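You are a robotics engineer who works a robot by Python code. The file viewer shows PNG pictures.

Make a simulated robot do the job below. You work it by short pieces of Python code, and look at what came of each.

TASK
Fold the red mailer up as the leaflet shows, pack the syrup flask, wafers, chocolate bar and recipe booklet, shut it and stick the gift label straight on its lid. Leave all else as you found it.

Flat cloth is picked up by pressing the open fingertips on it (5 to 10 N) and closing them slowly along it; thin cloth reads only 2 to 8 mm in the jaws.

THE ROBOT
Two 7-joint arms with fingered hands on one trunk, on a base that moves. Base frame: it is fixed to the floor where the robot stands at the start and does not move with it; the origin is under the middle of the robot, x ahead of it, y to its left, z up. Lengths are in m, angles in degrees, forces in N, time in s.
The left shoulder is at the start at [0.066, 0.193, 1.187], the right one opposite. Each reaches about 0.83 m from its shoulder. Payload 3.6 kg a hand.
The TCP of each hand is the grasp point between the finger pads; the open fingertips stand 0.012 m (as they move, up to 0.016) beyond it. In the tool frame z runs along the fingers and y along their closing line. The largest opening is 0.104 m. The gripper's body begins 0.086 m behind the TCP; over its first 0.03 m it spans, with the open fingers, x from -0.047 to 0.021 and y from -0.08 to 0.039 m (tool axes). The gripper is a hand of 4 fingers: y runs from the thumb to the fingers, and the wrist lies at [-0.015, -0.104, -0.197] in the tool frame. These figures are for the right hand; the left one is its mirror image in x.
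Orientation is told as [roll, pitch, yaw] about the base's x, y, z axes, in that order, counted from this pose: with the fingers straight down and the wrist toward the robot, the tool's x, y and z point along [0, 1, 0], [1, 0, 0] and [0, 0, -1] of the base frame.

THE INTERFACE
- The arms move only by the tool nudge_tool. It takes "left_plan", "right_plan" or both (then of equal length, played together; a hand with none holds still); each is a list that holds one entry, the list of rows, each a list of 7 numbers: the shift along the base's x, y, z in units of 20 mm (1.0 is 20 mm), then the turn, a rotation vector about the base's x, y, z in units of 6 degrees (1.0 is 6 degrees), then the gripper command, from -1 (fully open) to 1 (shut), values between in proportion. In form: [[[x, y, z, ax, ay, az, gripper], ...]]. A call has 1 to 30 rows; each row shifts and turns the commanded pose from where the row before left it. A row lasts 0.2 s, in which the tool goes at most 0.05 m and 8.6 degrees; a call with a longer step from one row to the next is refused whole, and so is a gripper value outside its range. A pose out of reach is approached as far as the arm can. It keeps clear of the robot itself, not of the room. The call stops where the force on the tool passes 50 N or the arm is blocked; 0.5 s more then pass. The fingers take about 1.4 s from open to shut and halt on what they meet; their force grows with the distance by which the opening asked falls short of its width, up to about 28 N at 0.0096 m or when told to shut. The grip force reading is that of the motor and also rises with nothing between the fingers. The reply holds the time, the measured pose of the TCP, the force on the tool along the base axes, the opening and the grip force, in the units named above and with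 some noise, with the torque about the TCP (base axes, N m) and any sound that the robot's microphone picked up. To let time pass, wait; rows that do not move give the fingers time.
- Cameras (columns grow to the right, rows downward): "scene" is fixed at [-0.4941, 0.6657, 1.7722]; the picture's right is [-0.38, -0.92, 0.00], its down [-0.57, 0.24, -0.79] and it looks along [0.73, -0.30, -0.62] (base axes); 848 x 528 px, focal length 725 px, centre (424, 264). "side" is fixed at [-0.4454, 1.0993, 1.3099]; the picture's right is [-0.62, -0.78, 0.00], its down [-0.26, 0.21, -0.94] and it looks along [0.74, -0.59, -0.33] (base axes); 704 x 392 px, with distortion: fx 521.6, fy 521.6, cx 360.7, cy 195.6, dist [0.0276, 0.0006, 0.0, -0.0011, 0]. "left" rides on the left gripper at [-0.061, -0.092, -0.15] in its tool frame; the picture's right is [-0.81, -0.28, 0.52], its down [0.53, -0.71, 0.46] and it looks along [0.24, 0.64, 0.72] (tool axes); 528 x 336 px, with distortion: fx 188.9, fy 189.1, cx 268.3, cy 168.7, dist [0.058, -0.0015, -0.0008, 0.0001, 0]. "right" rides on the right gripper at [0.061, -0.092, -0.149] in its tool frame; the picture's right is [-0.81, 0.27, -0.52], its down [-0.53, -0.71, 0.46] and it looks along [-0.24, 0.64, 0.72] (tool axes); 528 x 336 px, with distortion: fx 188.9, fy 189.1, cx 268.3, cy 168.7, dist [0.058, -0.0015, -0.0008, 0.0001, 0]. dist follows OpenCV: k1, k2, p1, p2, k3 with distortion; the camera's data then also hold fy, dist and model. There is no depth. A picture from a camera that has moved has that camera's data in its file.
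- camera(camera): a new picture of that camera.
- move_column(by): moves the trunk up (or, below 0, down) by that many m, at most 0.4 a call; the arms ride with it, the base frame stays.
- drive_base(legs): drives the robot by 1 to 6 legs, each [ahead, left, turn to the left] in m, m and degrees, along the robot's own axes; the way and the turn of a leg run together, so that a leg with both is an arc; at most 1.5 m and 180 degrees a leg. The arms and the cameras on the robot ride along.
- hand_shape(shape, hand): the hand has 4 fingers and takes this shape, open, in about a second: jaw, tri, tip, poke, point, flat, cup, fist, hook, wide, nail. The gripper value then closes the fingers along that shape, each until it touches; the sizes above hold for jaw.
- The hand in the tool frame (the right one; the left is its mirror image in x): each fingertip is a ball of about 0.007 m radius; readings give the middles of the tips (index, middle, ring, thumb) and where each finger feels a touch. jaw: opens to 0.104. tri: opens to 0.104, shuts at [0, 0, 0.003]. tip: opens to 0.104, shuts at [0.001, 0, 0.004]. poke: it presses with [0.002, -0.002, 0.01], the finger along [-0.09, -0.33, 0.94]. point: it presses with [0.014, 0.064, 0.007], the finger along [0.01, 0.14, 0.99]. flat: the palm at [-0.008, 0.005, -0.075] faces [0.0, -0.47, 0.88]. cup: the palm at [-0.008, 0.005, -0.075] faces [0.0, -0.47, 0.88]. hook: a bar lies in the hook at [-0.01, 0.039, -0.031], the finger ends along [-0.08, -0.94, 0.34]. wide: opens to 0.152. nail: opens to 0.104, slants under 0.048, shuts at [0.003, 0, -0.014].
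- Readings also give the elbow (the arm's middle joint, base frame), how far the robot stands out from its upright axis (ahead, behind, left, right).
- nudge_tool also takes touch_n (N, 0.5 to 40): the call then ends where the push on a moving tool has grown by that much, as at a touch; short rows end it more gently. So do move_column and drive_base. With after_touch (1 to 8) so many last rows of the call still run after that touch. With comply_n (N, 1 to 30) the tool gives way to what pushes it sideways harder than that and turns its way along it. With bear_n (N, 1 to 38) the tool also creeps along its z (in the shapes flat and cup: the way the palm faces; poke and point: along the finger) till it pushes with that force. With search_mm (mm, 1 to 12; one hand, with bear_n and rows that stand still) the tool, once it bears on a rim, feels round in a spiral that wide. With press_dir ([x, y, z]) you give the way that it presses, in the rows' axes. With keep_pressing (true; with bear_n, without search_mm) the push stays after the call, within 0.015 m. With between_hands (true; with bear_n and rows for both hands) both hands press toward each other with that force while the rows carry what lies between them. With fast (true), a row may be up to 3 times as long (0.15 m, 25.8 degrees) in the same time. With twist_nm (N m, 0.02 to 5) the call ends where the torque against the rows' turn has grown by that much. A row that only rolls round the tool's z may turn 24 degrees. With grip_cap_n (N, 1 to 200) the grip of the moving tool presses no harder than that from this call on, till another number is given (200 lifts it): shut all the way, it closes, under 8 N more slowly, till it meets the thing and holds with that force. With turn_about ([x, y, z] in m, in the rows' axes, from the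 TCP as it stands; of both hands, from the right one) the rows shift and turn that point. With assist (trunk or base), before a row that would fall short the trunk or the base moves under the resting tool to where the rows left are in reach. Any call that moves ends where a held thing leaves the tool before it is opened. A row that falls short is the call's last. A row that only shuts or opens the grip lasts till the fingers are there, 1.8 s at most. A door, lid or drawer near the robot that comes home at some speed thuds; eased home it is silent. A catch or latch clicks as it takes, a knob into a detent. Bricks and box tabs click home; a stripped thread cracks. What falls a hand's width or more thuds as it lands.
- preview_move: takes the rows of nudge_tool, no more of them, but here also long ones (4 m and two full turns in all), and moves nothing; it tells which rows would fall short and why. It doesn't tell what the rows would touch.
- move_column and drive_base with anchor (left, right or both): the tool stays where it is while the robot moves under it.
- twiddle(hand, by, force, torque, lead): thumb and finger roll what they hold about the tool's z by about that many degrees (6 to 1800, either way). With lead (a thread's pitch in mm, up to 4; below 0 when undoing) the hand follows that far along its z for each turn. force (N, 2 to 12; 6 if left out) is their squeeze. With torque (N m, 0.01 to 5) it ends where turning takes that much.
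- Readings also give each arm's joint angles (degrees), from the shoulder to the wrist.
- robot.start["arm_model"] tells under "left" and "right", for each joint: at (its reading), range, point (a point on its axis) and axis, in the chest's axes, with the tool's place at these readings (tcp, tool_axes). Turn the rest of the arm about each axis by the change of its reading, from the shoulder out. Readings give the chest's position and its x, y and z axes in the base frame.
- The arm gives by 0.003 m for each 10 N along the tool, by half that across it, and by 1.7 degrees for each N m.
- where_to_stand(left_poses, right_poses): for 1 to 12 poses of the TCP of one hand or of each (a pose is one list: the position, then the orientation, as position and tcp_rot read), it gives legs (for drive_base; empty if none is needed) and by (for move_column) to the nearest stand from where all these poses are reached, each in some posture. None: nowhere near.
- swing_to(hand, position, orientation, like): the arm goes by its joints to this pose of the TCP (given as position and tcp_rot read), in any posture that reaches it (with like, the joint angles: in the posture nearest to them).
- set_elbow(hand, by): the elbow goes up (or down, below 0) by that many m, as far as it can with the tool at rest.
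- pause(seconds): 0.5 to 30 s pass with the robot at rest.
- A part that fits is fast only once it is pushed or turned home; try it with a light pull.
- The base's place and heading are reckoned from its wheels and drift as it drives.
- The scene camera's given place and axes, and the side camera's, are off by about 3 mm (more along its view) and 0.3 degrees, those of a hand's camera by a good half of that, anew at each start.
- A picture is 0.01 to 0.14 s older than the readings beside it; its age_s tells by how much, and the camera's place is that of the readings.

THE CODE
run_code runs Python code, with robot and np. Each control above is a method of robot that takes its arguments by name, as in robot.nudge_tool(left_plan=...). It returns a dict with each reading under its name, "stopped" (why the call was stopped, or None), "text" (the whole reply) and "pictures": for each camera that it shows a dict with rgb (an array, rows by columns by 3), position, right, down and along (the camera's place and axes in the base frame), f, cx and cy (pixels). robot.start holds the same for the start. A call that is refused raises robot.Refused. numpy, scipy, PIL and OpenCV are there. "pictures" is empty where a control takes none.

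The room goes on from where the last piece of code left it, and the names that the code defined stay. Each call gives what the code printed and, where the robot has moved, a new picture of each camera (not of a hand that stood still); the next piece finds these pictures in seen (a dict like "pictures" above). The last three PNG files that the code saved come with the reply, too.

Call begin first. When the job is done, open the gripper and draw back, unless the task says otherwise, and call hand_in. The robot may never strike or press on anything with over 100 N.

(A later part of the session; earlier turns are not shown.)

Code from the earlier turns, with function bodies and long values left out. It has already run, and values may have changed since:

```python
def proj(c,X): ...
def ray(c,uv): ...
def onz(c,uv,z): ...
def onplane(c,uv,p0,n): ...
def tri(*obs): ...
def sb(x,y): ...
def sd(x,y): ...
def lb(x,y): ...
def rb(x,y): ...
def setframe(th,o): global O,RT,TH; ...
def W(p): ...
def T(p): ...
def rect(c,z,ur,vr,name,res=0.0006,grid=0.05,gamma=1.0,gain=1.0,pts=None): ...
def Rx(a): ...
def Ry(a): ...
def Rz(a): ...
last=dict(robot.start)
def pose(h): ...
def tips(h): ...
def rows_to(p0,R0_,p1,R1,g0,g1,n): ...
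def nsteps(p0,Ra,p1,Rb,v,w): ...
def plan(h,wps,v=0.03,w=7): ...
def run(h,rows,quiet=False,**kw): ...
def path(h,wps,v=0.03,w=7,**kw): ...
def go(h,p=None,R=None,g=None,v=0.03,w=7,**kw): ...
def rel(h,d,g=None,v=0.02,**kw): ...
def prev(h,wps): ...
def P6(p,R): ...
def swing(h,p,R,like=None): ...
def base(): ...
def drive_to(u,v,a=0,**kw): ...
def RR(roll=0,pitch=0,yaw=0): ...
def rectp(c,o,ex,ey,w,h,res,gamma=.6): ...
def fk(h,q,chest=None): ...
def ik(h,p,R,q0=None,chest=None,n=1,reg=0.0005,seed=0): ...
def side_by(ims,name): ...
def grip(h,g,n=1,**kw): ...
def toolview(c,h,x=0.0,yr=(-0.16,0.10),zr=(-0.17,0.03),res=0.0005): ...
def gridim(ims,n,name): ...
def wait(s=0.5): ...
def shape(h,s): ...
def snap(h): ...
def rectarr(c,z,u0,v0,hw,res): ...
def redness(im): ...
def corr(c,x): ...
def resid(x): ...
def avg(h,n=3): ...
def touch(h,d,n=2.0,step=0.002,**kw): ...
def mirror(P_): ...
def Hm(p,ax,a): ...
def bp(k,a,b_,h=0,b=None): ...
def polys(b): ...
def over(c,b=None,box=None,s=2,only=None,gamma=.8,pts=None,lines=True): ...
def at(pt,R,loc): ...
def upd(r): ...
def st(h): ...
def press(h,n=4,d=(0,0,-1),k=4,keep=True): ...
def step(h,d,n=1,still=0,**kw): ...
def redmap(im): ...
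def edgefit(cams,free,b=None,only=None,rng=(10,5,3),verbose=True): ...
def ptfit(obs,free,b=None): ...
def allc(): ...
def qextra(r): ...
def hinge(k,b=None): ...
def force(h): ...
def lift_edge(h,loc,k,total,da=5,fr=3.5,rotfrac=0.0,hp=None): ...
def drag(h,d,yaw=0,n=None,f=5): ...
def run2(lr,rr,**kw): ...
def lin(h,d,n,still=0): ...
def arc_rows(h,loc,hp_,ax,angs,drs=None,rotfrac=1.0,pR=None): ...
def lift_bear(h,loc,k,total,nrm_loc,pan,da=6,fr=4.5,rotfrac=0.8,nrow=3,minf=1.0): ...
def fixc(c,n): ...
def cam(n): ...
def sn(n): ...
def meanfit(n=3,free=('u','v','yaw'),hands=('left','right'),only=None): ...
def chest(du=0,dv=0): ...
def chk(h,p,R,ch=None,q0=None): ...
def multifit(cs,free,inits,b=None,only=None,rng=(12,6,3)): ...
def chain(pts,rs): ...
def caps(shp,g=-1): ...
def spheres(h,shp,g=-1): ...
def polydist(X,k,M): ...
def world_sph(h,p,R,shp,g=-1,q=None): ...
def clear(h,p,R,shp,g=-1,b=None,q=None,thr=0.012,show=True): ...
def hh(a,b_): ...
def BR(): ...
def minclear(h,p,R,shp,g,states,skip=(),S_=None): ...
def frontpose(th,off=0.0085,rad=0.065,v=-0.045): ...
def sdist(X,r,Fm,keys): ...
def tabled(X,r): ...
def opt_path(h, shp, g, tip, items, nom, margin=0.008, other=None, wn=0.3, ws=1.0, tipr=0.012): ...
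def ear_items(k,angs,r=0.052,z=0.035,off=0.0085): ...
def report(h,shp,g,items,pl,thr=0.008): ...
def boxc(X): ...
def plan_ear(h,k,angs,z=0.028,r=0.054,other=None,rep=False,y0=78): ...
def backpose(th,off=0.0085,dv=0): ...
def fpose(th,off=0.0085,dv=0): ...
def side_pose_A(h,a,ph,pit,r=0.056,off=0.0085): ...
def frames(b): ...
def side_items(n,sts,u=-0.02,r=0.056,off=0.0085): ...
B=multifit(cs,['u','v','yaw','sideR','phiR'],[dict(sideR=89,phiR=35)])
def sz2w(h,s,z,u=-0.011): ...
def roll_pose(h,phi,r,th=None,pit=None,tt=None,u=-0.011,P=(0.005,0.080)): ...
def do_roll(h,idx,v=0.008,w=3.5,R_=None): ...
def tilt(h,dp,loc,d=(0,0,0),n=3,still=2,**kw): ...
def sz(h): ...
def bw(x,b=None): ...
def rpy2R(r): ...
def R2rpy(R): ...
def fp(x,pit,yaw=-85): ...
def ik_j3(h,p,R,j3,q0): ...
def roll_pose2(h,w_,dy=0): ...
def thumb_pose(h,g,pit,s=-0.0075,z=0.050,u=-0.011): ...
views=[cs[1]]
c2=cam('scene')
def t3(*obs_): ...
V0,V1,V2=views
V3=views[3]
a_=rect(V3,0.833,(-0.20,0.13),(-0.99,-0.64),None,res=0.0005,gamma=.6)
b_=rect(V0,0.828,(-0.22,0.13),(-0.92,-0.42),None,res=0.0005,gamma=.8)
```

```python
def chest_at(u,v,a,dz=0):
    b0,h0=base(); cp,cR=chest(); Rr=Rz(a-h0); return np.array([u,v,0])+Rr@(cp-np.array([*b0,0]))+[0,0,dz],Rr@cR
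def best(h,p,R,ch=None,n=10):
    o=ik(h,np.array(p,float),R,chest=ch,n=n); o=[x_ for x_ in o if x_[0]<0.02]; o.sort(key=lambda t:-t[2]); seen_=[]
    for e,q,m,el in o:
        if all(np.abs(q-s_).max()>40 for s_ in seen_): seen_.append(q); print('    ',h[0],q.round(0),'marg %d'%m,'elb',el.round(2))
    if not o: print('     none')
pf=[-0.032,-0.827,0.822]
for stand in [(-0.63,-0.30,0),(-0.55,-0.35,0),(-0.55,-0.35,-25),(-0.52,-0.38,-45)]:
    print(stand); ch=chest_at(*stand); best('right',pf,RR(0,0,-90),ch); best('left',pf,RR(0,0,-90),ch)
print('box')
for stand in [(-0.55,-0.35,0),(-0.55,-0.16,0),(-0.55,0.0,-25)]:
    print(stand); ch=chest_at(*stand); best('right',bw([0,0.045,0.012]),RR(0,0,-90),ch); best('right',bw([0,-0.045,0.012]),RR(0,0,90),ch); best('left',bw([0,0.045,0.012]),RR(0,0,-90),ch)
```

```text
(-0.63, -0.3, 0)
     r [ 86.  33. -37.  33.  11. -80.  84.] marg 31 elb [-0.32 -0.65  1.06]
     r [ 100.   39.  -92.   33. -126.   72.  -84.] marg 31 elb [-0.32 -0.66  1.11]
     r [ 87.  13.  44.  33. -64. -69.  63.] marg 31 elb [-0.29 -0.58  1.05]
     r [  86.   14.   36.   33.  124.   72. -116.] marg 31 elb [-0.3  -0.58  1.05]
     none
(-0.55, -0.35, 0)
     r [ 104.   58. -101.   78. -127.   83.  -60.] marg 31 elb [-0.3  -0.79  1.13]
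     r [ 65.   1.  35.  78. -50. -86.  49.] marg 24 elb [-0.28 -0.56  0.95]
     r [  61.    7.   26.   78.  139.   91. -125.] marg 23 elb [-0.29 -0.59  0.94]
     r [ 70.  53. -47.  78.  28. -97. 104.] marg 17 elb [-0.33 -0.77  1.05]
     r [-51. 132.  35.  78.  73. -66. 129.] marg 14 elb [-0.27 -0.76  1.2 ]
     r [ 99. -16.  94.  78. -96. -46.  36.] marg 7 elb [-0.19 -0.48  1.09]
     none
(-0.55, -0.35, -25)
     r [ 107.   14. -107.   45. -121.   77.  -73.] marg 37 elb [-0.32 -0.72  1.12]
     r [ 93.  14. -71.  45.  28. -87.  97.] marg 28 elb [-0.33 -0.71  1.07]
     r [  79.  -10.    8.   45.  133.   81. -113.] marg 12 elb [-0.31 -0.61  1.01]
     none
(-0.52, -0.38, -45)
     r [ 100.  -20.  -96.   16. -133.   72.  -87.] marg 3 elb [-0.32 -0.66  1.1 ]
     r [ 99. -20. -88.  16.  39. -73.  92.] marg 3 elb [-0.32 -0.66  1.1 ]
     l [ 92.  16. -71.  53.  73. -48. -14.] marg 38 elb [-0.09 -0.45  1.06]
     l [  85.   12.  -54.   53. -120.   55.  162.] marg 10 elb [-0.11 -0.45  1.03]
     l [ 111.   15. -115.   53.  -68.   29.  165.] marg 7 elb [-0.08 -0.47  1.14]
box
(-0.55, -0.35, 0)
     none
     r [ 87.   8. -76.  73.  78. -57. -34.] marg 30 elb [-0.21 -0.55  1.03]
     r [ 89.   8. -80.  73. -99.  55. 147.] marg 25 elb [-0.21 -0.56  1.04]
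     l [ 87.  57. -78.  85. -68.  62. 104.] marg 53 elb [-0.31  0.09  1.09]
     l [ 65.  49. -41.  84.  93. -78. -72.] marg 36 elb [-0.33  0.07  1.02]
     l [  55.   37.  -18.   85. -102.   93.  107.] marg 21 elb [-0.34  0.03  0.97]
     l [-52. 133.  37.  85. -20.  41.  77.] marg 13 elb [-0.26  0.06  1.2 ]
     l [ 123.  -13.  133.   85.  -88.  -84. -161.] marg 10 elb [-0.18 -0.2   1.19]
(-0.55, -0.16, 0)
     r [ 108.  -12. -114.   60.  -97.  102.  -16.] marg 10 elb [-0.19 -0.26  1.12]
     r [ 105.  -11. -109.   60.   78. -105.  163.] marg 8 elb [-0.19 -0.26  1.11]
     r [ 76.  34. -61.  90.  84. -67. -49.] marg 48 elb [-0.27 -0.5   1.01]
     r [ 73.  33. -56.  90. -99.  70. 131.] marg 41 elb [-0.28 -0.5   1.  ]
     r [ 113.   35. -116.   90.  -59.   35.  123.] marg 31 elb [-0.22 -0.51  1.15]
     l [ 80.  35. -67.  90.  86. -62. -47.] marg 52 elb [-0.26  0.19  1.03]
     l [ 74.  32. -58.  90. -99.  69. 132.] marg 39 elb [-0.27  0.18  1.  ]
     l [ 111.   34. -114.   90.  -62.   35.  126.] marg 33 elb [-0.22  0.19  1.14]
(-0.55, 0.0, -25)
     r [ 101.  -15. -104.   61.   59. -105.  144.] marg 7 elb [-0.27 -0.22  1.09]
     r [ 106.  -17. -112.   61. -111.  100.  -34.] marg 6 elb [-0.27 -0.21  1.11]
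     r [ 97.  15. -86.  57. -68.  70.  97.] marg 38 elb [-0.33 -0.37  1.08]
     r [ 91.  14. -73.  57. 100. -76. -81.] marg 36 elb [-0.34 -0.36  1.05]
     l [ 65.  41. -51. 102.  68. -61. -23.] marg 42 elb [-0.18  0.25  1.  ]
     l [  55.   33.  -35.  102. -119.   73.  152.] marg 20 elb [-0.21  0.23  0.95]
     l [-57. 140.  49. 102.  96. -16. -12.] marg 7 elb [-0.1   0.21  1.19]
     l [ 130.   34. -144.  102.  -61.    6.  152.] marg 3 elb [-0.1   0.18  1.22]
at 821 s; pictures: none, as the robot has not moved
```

```python
go('left',[-0.21,0.08,0.99],RR(0,0,-45),v=0.02,w=5)
go('right',[-0.10,-0.74,0.99],RR(0,0,-40),v=0.02,w=5)
drive_to(-0.59,-0.32,0)
cs=allc(); b=edgefit(cs[:2],['u','v','yaw']); b2=edgefit(cs[2:],['u','v','yaw'])
pf=np.array([-0.029,-0.828,0.826]); Rf=RR(0,0,-88)
wps=[(pf+[0,0,0.13],Rf),(pf,Rf),(pf+[-0.02,0,0.15],Rf),([-0.12,-0.62,1.0],RR(0,0,-20)),([-0.13,-0.42,0.98],RR(0,0,50)),(bw([0.0,-0.046,0.14]),RR(0,0,90)),(bw([0.013,-0.046,0.013]),RR(0,0,90))]
print(robot.preview_move(right_plan=[plan('right',wps,0.2,25)])['text'])
q=None
for p_,R_ in wps: q=chk('right',p_,R_,q0=q); clear('right',p_,R_,'jaw',-0.2,q=q,thr=0.03)
side_by([over(cs[0],b,s=1.7),over(cs[1],b,s=1.7)],'b.png')
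```

```text
L [-0.2091  0.0801  0.9905] [ -0.2   0.1 -45. ] F [ 0.8 -0.1  0.2] w 0.0326 gf 0.1 t  j [ 34  60  21 109  88 -93 -30]
R [-0.0989 -0.741   0.9898] [ -0.3   0.1 -40. ] F [-0.7 -0.1 -0.1] w 0.0253 gf 0.1 t  j [  61   52   -6  102   29 -101   44]
(array([-0.5944, -0.3156]), np.float64(0.4466397395318147))
fit {'u': -0.0715, 'v': -0.165, 'yaw': -0.0} n [339, 0] med 0.52
fit {'u': -0.0696, 'v': -0.1639, 'yaw': 0.3} n [237, 332] med 0.26
every row is in reach
right fingertips at the last pose, as now bent (base frame): [[0.461, 0.23, 0.81], [0.477, 0.236, 0.81], [0.492, 0.242, 0.814], [0.482, 0.194, 0.811]]
right [-0.029 -0.828  0.956] [  0.   0. -88.] err 0.000 [  91.   53.  -50.   70.   31. -104.   89.] marg 11 elb [-0.33 -0.74  1.11]
     
right [-0.029 -0.828  0.826] [  0.   0. -88.] err 0.000 [ 89.  51. -71.  61.  39. -85. 102.] marg 30 elb [-0.33 -0.74  1.09]
     table:14@(6,38,4)
right [-0.049 -0.828  0.976] [  0.   0. -88.] err 0.000 [117.  62. -92.  77.  54. -97. 101.] marg 18 elb [-0.35 -0.77  1.18]
     
right [-0.12 -0.62  1.  ] [  0.   0. -20.] err 0.000 [105.  76. -73. 128.  56. -84.  72.] marg 15 elb [-0.42 -0.81  1.17]
     
right [-0.13 -0.42  0.98] [ 0.  0. 50.] err 0.000 [ 99.  56. -69. 123.  75. -64.  16.] marg 21 elb [-0.34 -0.75  1.13]
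     
right [-0.0703 -0.2081  0.9415] [ 0.  0. 90.] err 0.000 [102.  12. -74.  75.  91. -66. -33.] marg 34 elb [-0.22 -0.55  1.11]
     tuck:23@(-15,-70,-152)
right [-0.0573 -0.2081  0.8145] [ 0.  0. 90.] err 0.000 [ 89.   7. -73.  60.  86. -60. -48.] marg 29 elb [-0.25 -0.52  1.04]
     dustR:-14@(-35,-104,-197) base:1@(6,38,4) inR:2@(0,-46,-58) table:3@(6,38,4) rimR:3@(0,-46,-58) ebR:6@(0,-46,-58) lid:8@(-35,-104,-197) sideR:9@(0,-46,-58) tuck:14@(-35,-104,-197) efR:15@(0,-46,-58) back:27@(-30,27,-81)
at 826 s; pictures: scene, right, left, side, b.png
```

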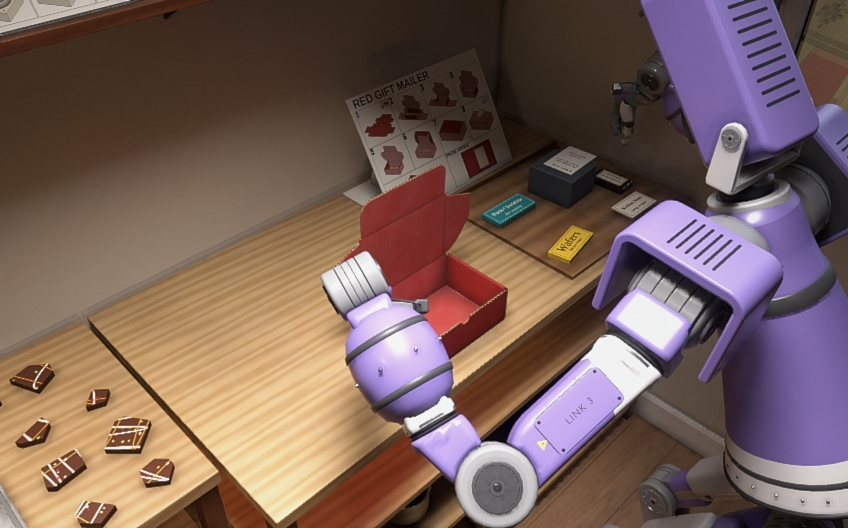

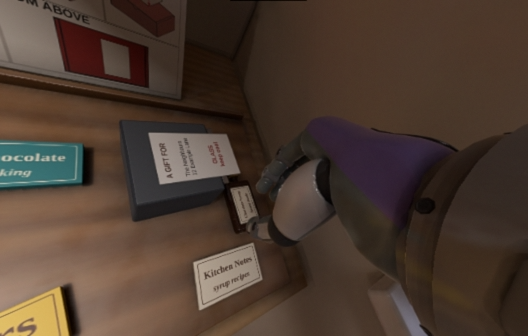

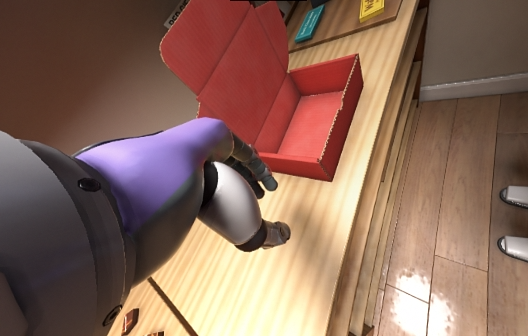

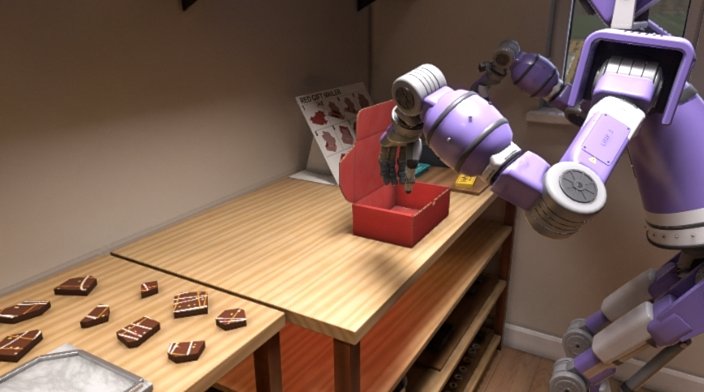

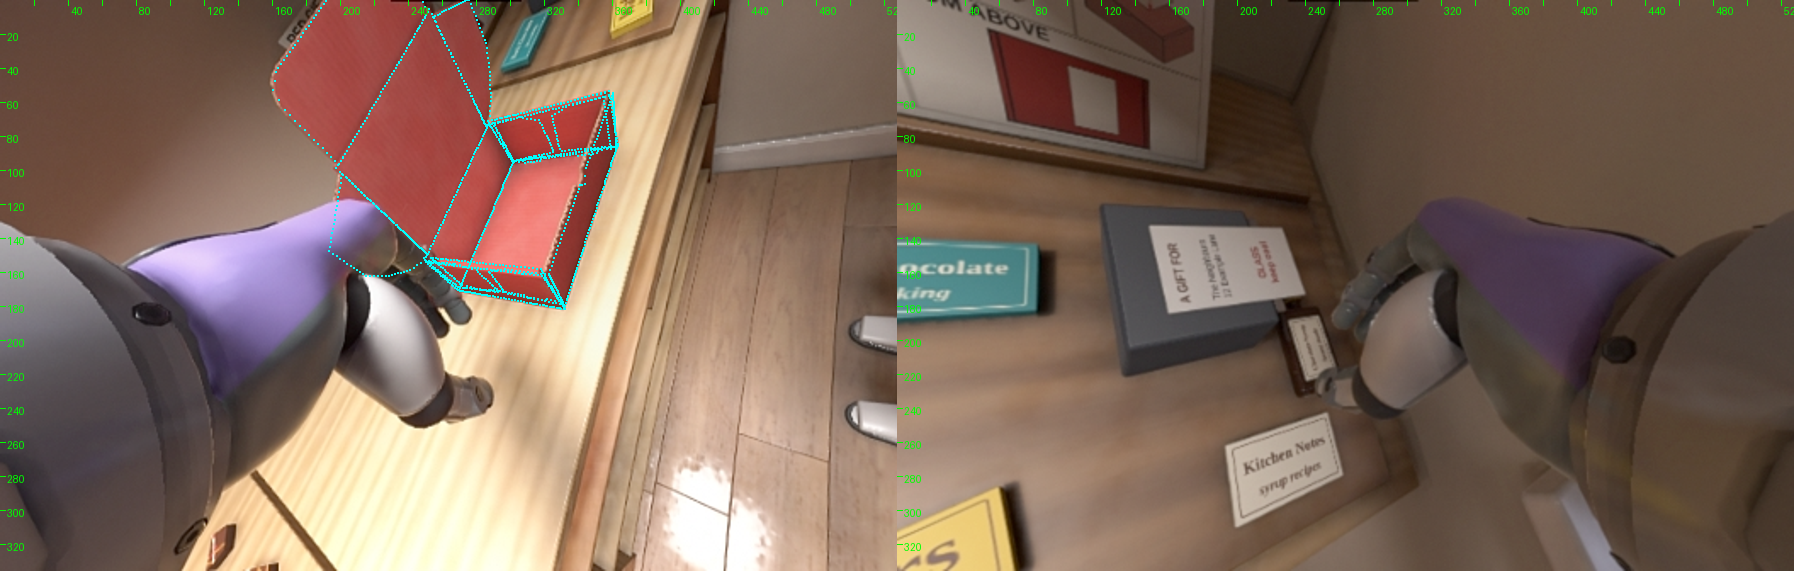

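```python
B.update(u=-0.0712,v=-0.1645,yaw=0.1,front=87)
go('right',pf+[-0.008,0,0.10],Rf,-0.3,v=0.02,w=6); print(T(last['right_elbow']),last['stands out']); wait(0.5)
c=cam('right')
FL=np.array([[0.0095,-0.8073,0.834],[0.0125,-0.8462,0.834],[-0.0558,-0.8485,0.834],[-0.0577,-0.81,0.834]])
side_by([over(c,s=2.2,lines=False,gamma=.6,pts=FL),rect(c,0.834,(-0.13,0.13),(-0.95,-0.70),None,res=0.0004,gamma=.6,pts=FL)],'a.png')
```

```text
R [-0.0383 -0.8293  0.9265] [ -0.1   0.1 -88.3] F [-0.3  0.4  0.5] w 0.0661 gf 0.0 t  j [  73   40  -14   72    2 -107   74]
[-0.3314 -0.7005  1.0334] [0.63, 0.26, 0.559, 0.585]
at 829 s; pictures: scene, right, side, a.png
```

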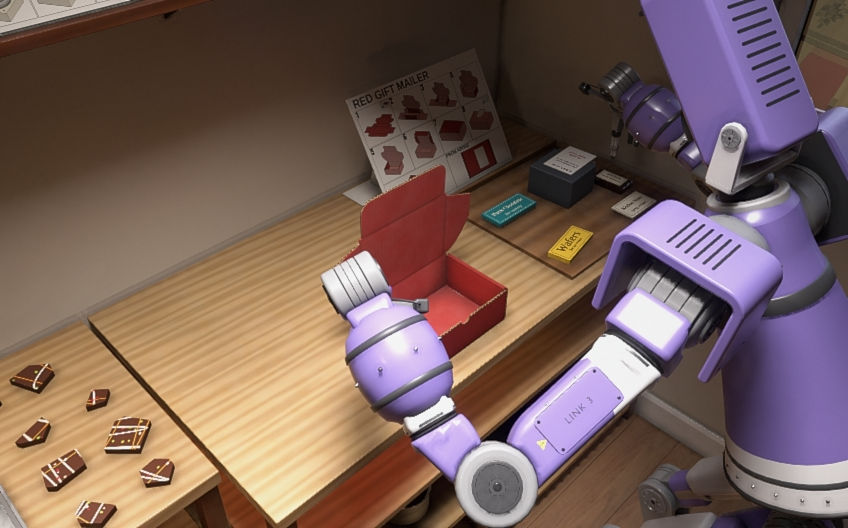

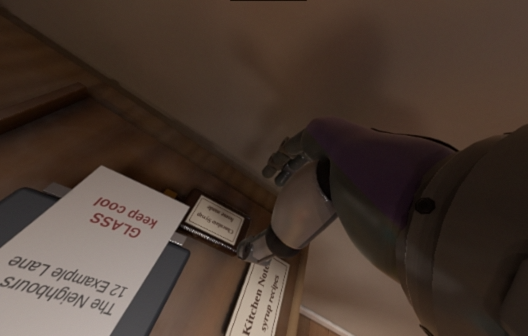

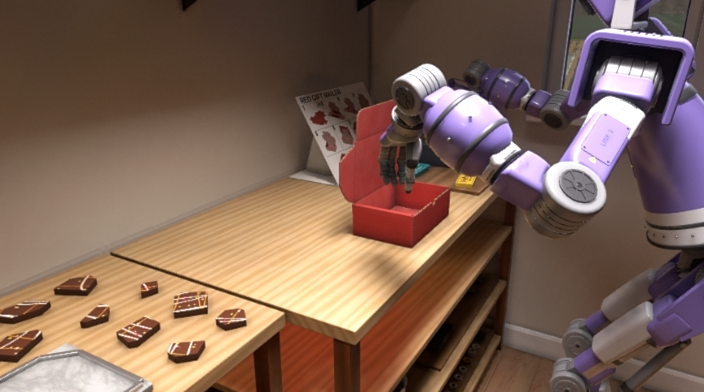

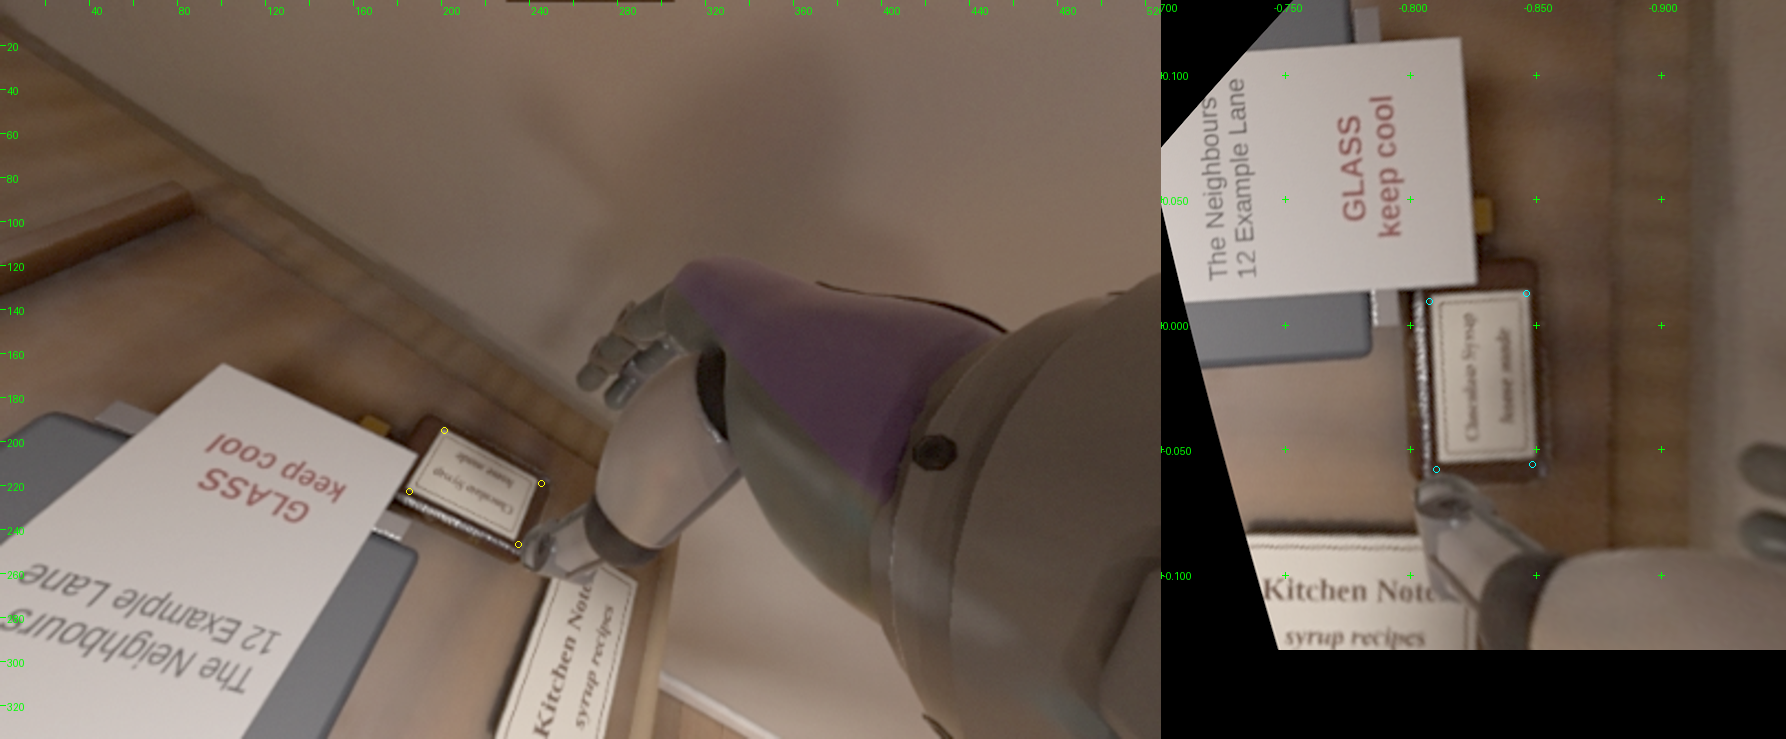

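```python
pf=np.array([-0.028,-0.828,0.826])
go('right',pf+[-0.003,0,0.06],Rf,v=0.01)
p_=pose('right')[0]; r=touch('right',pf+[0,0,-0.004]-p_,n=2.0,step=0.004)
c=cam('right'); over(c,s=2.2,lines=False,gamma=.6).save('a.png'); print(tips('right').round(4))
```

```text
R [-0.0313 -0.8282  0.8844] [ -0.1   0.1 -88.2] F [-0.1 -0.4  0.2] w 0.0661 gf 0.1 t  j [  71   37  -14   67    1 -101   76]
  >> stopped in row 16 (right hand): the force on the tool changed by as much as was asked; the commanded pose now lies on the row's line, as far along as the tool got
R [-0.0272 -0.8271  0.8248] [ -0.1   0.  -88.2] F [0.6 0.2 0.1] w 0.0666 gf 0.0 t [None, [-0.0072, 0.0412, 0.0116], None, None] j [ 68  34 -15  60  -1 -92  79]
[[-0.0204 -0.8671  0.8201]
 [-0.0367 -0.8685  0.821 ]
 [-0.0538 -0.8692  0.8249]
 [-0.0282 -0.7853  0.8221]]
at 834 s; pictures: scene, right, side, a.png
```

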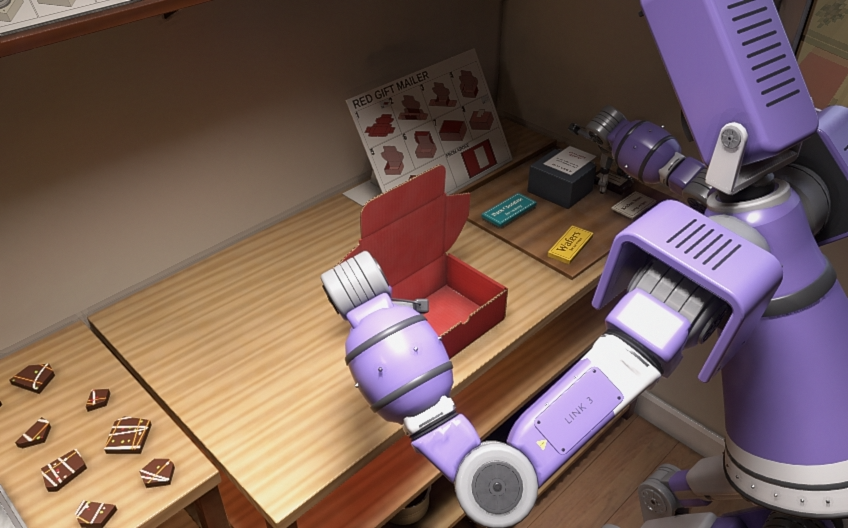

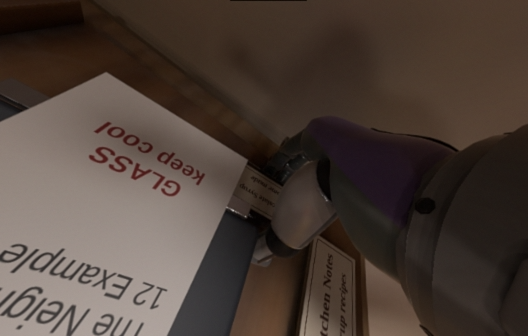

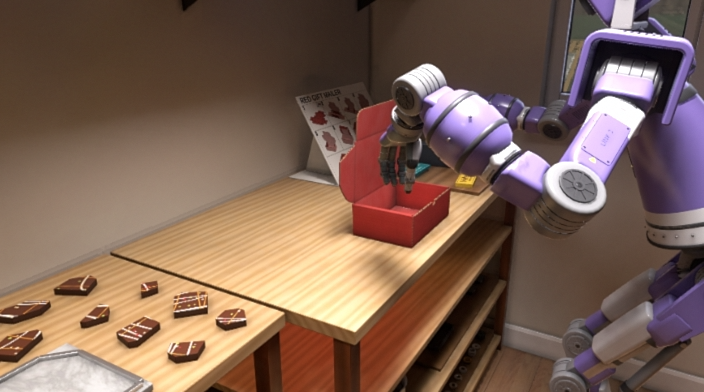

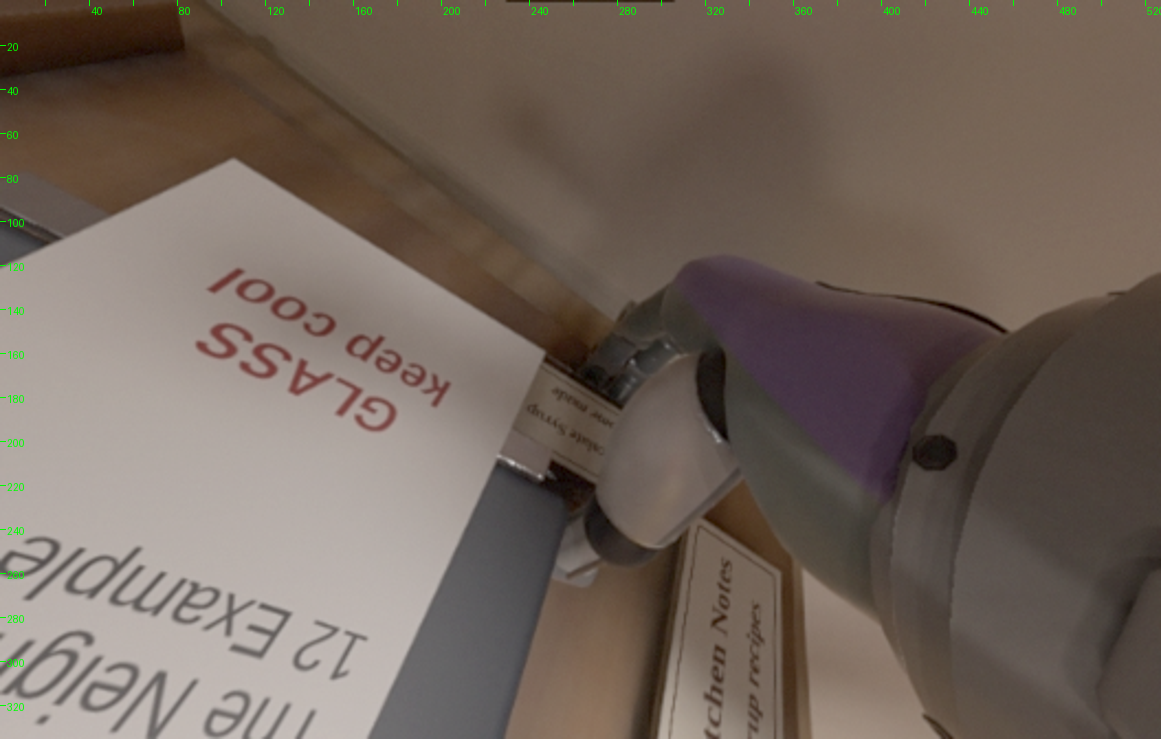

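```python
step('right',[0,0,0.002],2)
grip('right',-0.1,1,grip_cap_n=16); grip('right',1,2,grip_cap_n=16)
step('right',[-0.002,-0.002,0.022],6,2)
step('right',[-0.03,-0.008,0.012],6,2)
c=cam('right'); c2=cam('scene'); side_by([over(c,s=2,lines=False,gamma=.6),over(c2,box=(540,110,680,230),s=5,lines=False,gamma=.6)],'a.png')
```

```text
R [-0.0269 -0.8264  0.8264] [  0.    0.  -88.2] F [0.  0.  0.4] w 0.0667 gf 0.0 t  j [ 68  34 -15  60  -1 -93  79]
R [-0.027  -0.8265  0.8261] [ -0.1   0.  -88.2] F [-0.3  0.1  0. ] w 0.0542 gf 0.2 t [[0.0065, 0.03, 0.0037], [-0.0115, 0.0303, 0.0029], None, [0.0007, -0.0256, 0.0036]] j [ 68  34 -15  60  -1 -93  79]
R [-0.0269 -0.8264  0.8261] [  0.    0.1 -88.2] F [0.1 0.1 0.1] w 0.0492 gf 16.0 t [[0.0064, 0.0266, 0.0043], [-0.0112, 0.0273, 0.0041], [-0.0281, 0.0267, 0.0], [-0.0003, -0.0288, 0.0028]] j [ 68  34 -15  60  -1 -93  79]
R [-0.0287 -0.8271  0.849 ] [ -0.1   0.  -88.2] F [ 0.3 -0.4 -1.7] w 0.0489 gf 15.5 t [[0.006, 0.0272, 0.0037], [-0.0111, 0.0269, 0.0038], [-0.0283, 0.0258, 0.0001], [-0.0001, -0.0288, 0.0033]] j [ 69  36 -14  63   0 -96  77]
R [-0.0586 -0.8366  0.8596] [ -0.1   0.  -88.2] F [-0.2  0.2 -1.8] w 0.0487 gf 16.2 t [[0.0061, 0.0267, 0.0039], [-0.0101, 0.0272, 0.0037], [-0.0264, 0.0271, 0.0005], [-0.0005, -0.0295, 0.003]] j [  63   39  -11   74    2 -100   77]
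at 841 s; pictures: scene, right, side, a.png
```

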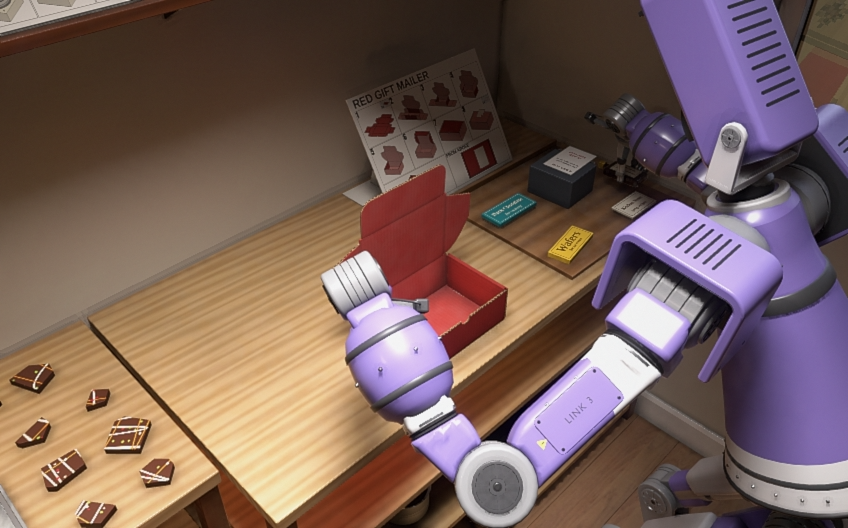

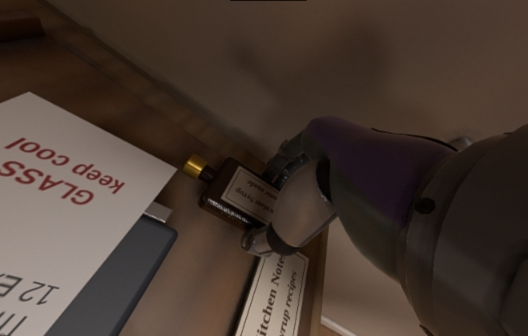

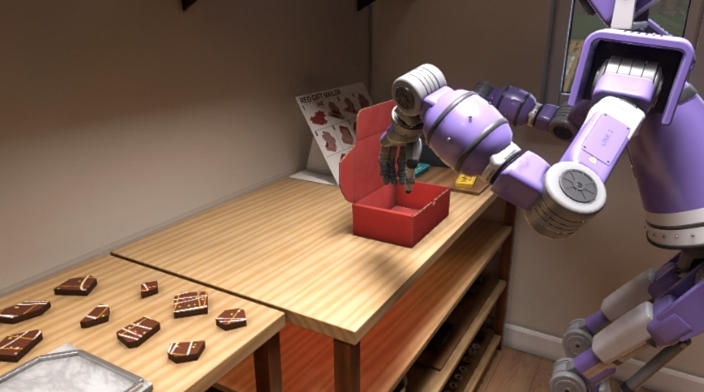

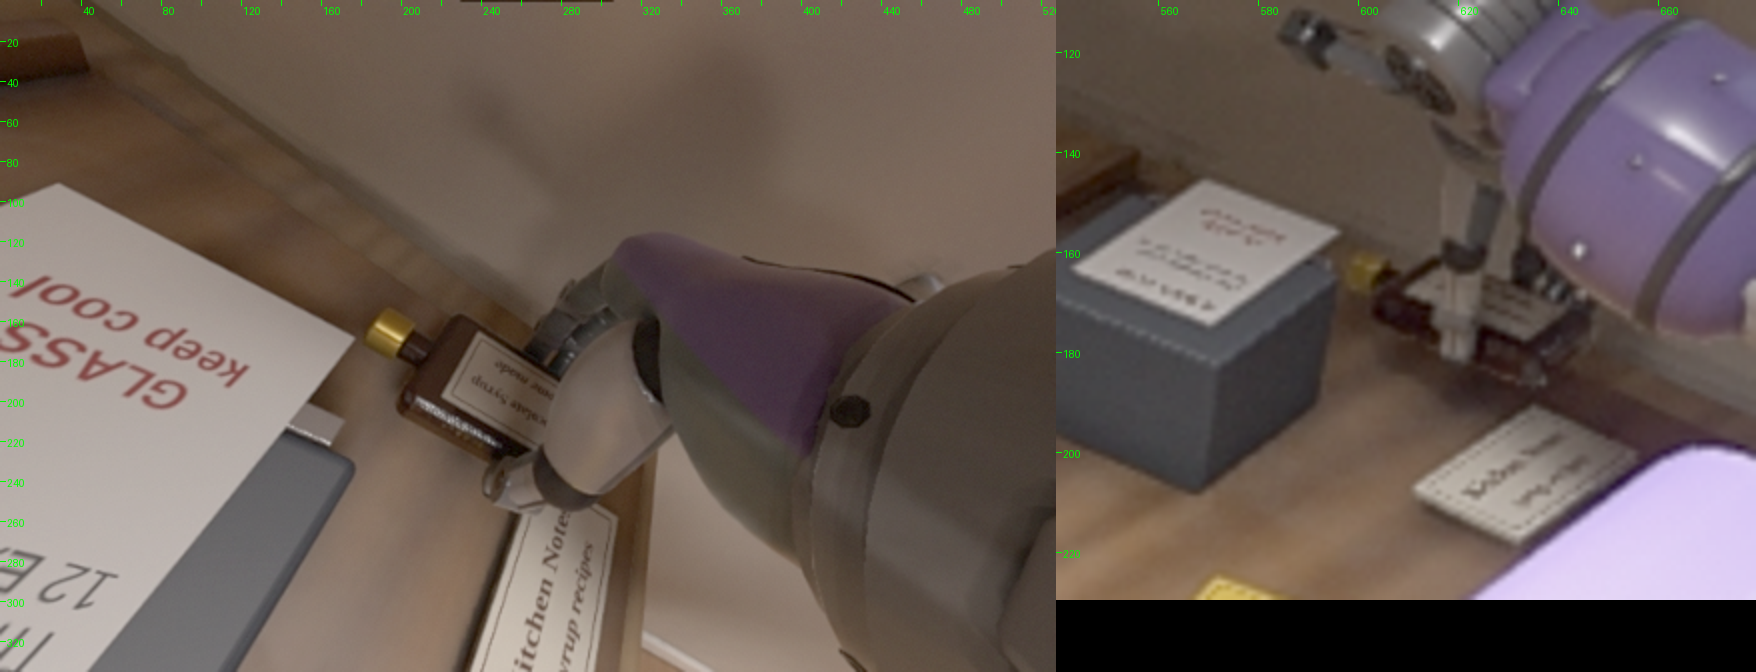

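```python
def intool(h,c,px,zt):
    p,R=pose(h); o,d=ray(c,px); o=R.T@(T(o)-p); d=R.T@(RT.T@d); return o+d*(zt-o[2])/d[2]
print(intool('right',c,(187,160.5),0.002), intool('right',c,(229,158),-0.007), intool('right',c,(240,164.5),-0.0085), intool('right',c,(219.5,197),-0.0085))
side_by([over(cs[3],box=(480,40,680,200),s=4,lines=False,gamma=.6),over(cs[1],box=(330,230,528,336),s=4,lines=False,gamma=.6),over(views[0],box=(160,280,360,336),s=4,lines=False,gamma=.6)],'a.png')
for v_ in (-0.85,-0.88,-0.91,-0.94):
    o,d=ray(cs[3],(527,112)); o=T(o); d=RT.T@d; print((o+d*(v_-o[1])/d[1]).round(3),end=' ')
    o,d=ray(cs[2],(725,158)); o=T(o); d=RT.T@d; print((o+d*(v_-o[1])/d[1]).round(3),end=' ')
    o,d=ray(cs[1],(368,290)); o=T(o); d=RT.T@d; print((o+d*(v_-o[1])/d[1]).round(3))
```

```text
[ 0.0788 -0.0031  0.002 ] [ 0.0509  0.0163 -0.007 ] [ 0.0394  0.0157 -0.0085] [ 0.0414 -0.0228 -0.0085]
[-0.201 -0.85   0.988] [-0.266 -0.85   0.98 ] [-0.169 -0.85   0.993]
[-0.195 -0.88   0.982] [-0.255 -0.88   0.963] [-0.18  -0.88   0.971]
[-0.188 -0.91   0.977] [-0.244 -0.91   0.946] [-0.192 -0.91   0.948]
[-0.182 -0.94   0.972] [-0.233 -0.94   0.93 ] [-0.203 -0.94   0.925]
at 841 s; pictures: none, as the robot has not moved
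```

```python
def elb(h='right'): print('   elbow',T(last[h+'_elbow']).round(3),last['stands out'])
path('right',[([-0.075,-0.835,0.875],Rf),([-0.085,-0.81,0.935],Rf)],v=0.012,w=5); elb()
path('right',[([-0.075,-0.70,0.95],RR(0,0,-50))],v=0.018,w=5); elb()
path('right',[([-0.07,-0.56,0.95],RR(0,0,0))],v=0.018,w=5); elb()
path('right',[([-0.10,-0.42,0.95],RR(0,0,50))],v=0.018,w=5); elb()
def tiltR(yaw,a): return BR()@Ry(-a)@RR(0,0,yaw)   # a>0: wrist leans toward the robot
Rp=tiltR(86,4); print(Rp[:,2])
pp=bw([0.011,-0.045,0.0165]); q=chk('right',pp,Rp); clear('right',pp,Rp,'jaw',-0.15,q=q,thr=0.02)
FLK=np.array([[0.079,0,0.003],[0.051,0.026,0.013],[0.051,-0.028,0.013],[-0.04,0.026,0.013],[-0.04,-0.028,0.013]])
print(boxc(pp+FLK@Rp.T).round(3))
```

```text
R [-0.0841 -0.8124  0.9356] [  0.2  -0.5 -87.6] F [ 0.8  0.1 -1.6] w 0.0487 gf 16.1 t [[0.0067, 0.0266, 0.0036], [-0.0101, 0.0265, 0.0047], [-0.0267, 0.026, -0.0002], [0.0009, -0.0287, 0.0038]] j [  63   46  -12   90    9 -115   78]
   elbow [-0.373 -0.726  1.02 ] [0.581, 0.26, 0.558, 0.562]
R [-0.0764 -0.6965  0.95  ] [ -0.1   0.5 -50.2] F [-0.5  0.4 -1.7] w 0.0484 gf 16.3 t [[0.0061, 0.0263, 0.0041], [-0.0093, 0.0275, 0.0034], [-0.0267, 0.0261, -0.0002], [0.0011, -0.0293, 0.0023]] j [  59   47  -15  110   21 -110   62]
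   elbow [-0.386 -0.728  1.006] [0.563, 0.26, 0.559, 0.492]
R [-0.0693 -0.5616  0.9494] [ 0.  -0.3  0.2] F [ 0.5  0.2 -0.8] w 0.0483 gf 15.9 t [[0.0065, 0.0257, 0.0045], [-0.0093, 0.0276, 0.0043], [-0.0284, 0.0262, 0.0002], [-0.0004, -0.0292, 0.0039]] j [ 59  45 -20 118  39 -92  34]
   elbow [-0.381 -0.723  1.005] [0.589, 0.26, 0.559, 0.485]
R [-0.0993 -0.4192  0.9514] [ 0.3 -0.1 49.9] F [-0.1 -0.3 -1.9] w 0.0483 gf 16.6 t [[0.0058, 0.027, 0.0035], [-0.0096, 0.0263, 0.0042], [-0.0269, 0.0261, 0.0003], [0.0002, -0.0292, 0.003]] j [ 68  36 -31 115  61 -87   0]
   elbow [-0.336 -0.68   0.998] [0.561, 0.26, 0.559, 0.441]
[ 0.0698  0.0001 -0.9976]
right [-0.0601 -0.2095  0.818 ] [-4. -0. 86.] err 0.000 [ 86.  10. -71.  70.  76. -57. -38.] marg 33 elb [-0.25 -0.54  1.03]
     inR:4@(0,-46,-58) base:4@(6,36,4) rimR:4@(0,-46,-58) table:6@(6,36,4) dustR:8@(-35,-104,-197) ebR:9@(0,-46,-58) sideR:11@(0,-46,-58) efR:11@(0,-46,-58)
[[-0.067 -0.039  0.008]
 [-0.037 -0.016  0.   ]
 [-0.041 -0.069 -0.   ]
 [ 0.054 -0.022  0.006]
 [ 0.05  -0.076  0.006]]
at 850 s; pictures: scene, right, side
```

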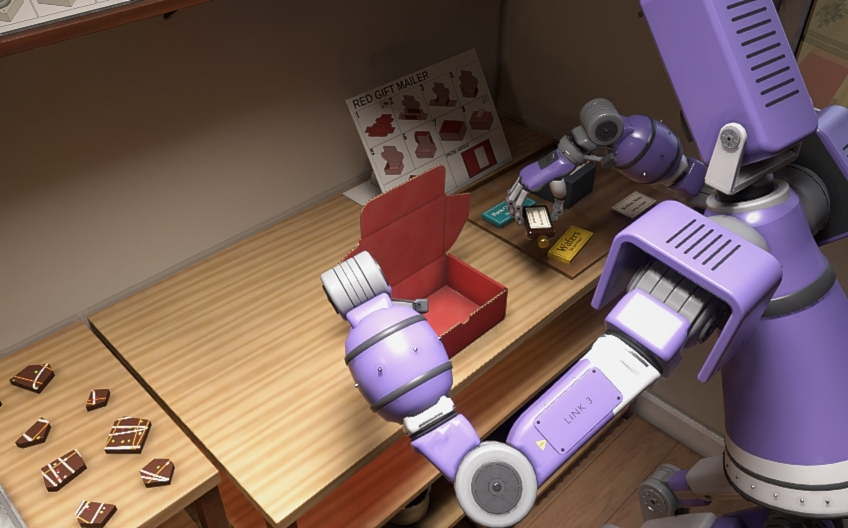

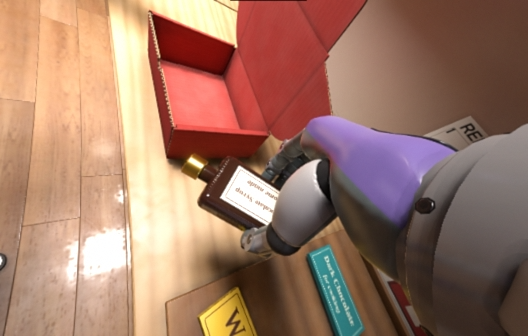

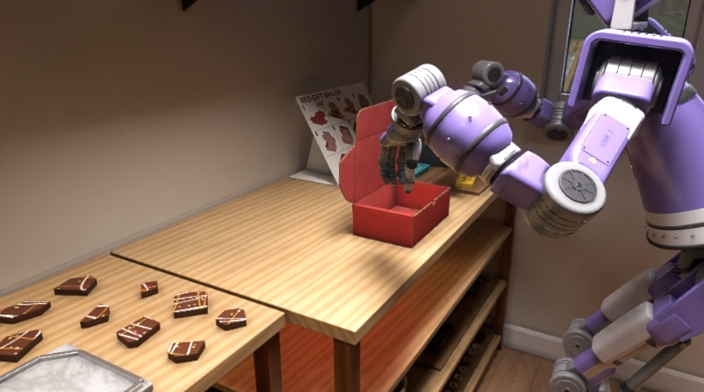

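```python
path('right',[(bw([-0.03,-0.14,0.13]),tiltR(75,3)),(bw([0.008,-0.043,0.105]),Rp)],v=0.015,w=5); wait(0.5)
cs=allc(); b=edgefit(cs[:2],['u','v','yaw','front','back','lid']); side_by([over(cs[0],b,s=1.7),over(cs[1],b,s=1.7)],'b.png')
print(intool('right',cs[1],(187,160.5),0.002))
```

```text
R [-0.0638 -0.208   0.9059] [-4.2 -0.1 85.9] F [ 0.9  0.1 -2.1] w 0.0483 gf 15.5 t [[0.0059, 0.0277, 0.0041], [-0.0111, 0.0269, 0.0041], [-0.0265, 0.0267, 0.0005], [0.0015, -0.0289, 0.0034]] j [ 82   5 -49  79  62 -79 -34]
fit {'u': -0.0731, 'v': -0.1632, 'yaw': -0.2, 'front': 92.7, 'back': 86.0, 'lid': 5.0} n [278, 212] med 0.97
[ 0.0768 -0.0003  0.002 ]
at 854 s; pictures: scene, right, side, b.png
```

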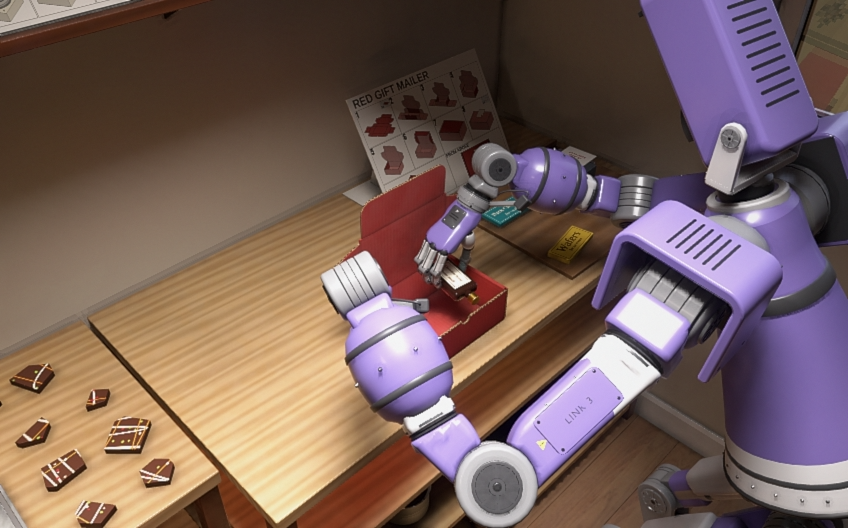

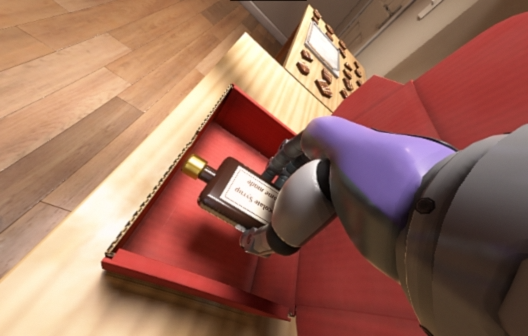

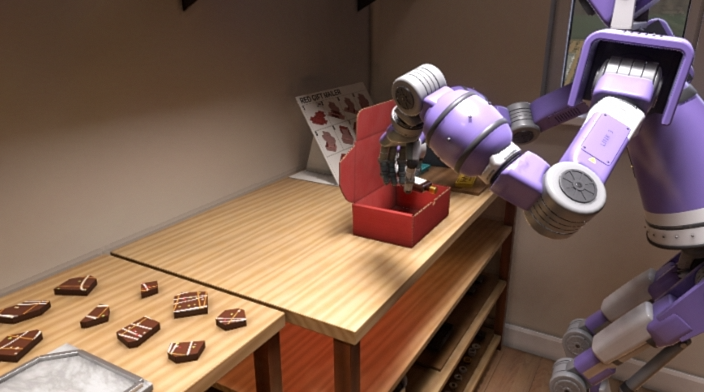

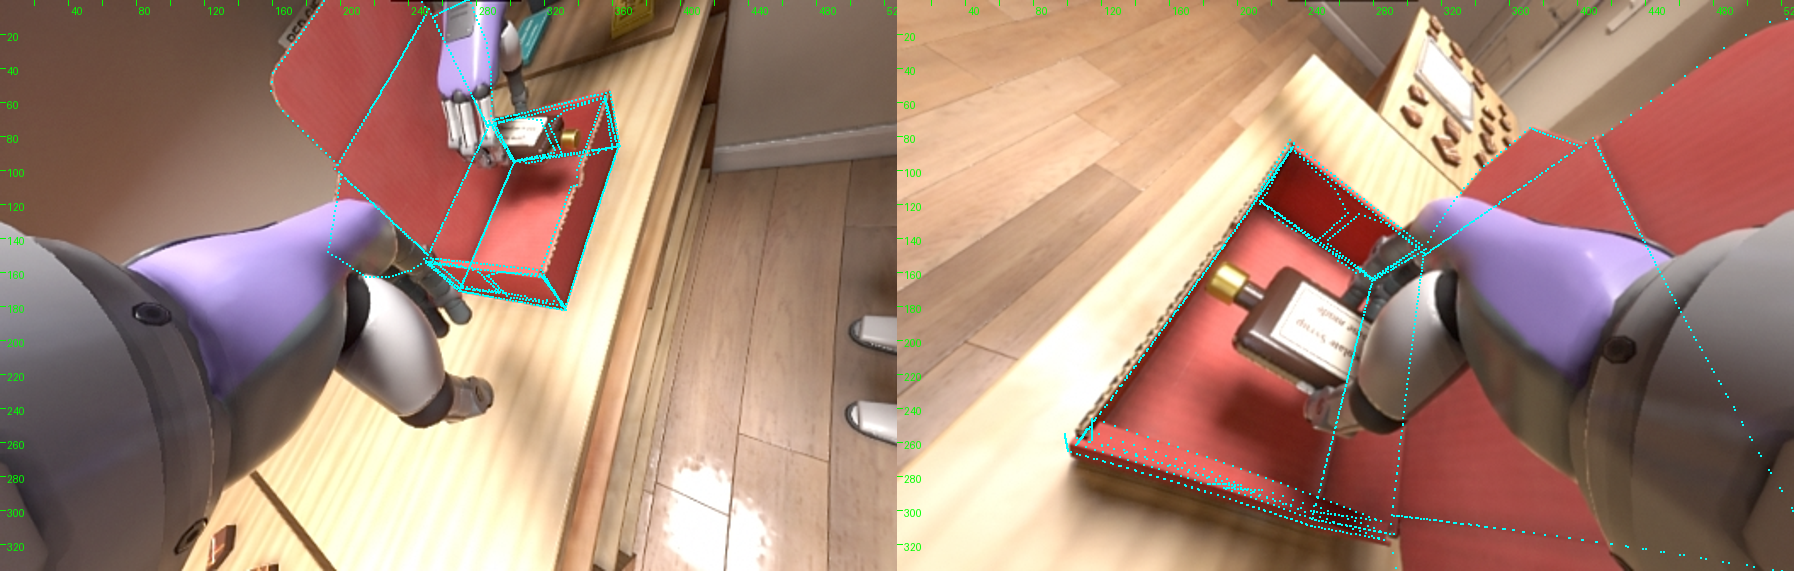

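```python
B.update(u=-0.072,v=-0.164,yaw=0.0,front=88)
go('right',bw([0.012,-0.043,0.05]),Rp,v=0.008)
r=touch('right',[0.001,0,-0.040],n=1.8,step=0.003); print(boxc(pose('right')[0]))
cs=allc(); side_by([over(cs[0],s=1.7,lines=False),over(cs[1],s=1.7,lines=False)],'b.png')
```

```text
R [-0.0595 -0.209   0.8507] [-4.2 -0.1 85.9] F [ 0.1 -0.7 -2.1] w 0.0482 gf 16.2 t [[0.0052, 0.0268, 0.0039], [-0.0103, 0.0273, 0.0036], [-0.0273, 0.0266, 0.0006], [0.0, -0.029, 0.0026]] j [ 78   5 -51  74  61 -73 -40]
  >> stopped in row 14 (right hand): the force on the tool changed by as much as was asked; the commanded pose now lies on the row's line, as far along as the tool got
R [-0.0586 -0.2088  0.8187] [-4.  -0.2 85.9] F [ 0.2 -0.1 -0.3] w 0.0482 gf 16.1 t [[0.0062, 0.0268, 0.0038], [-0.01, 0.0267, 0.0035], [-0.0282, 0.0259, 0.001], [0.0015, -0.0293, 0.0032]] j [ 76   4 -51  70  60 -70 -44]
[ 0.0134 -0.0448  0.0172]
at 859 s; pictures: scene, right, side, b.png
```

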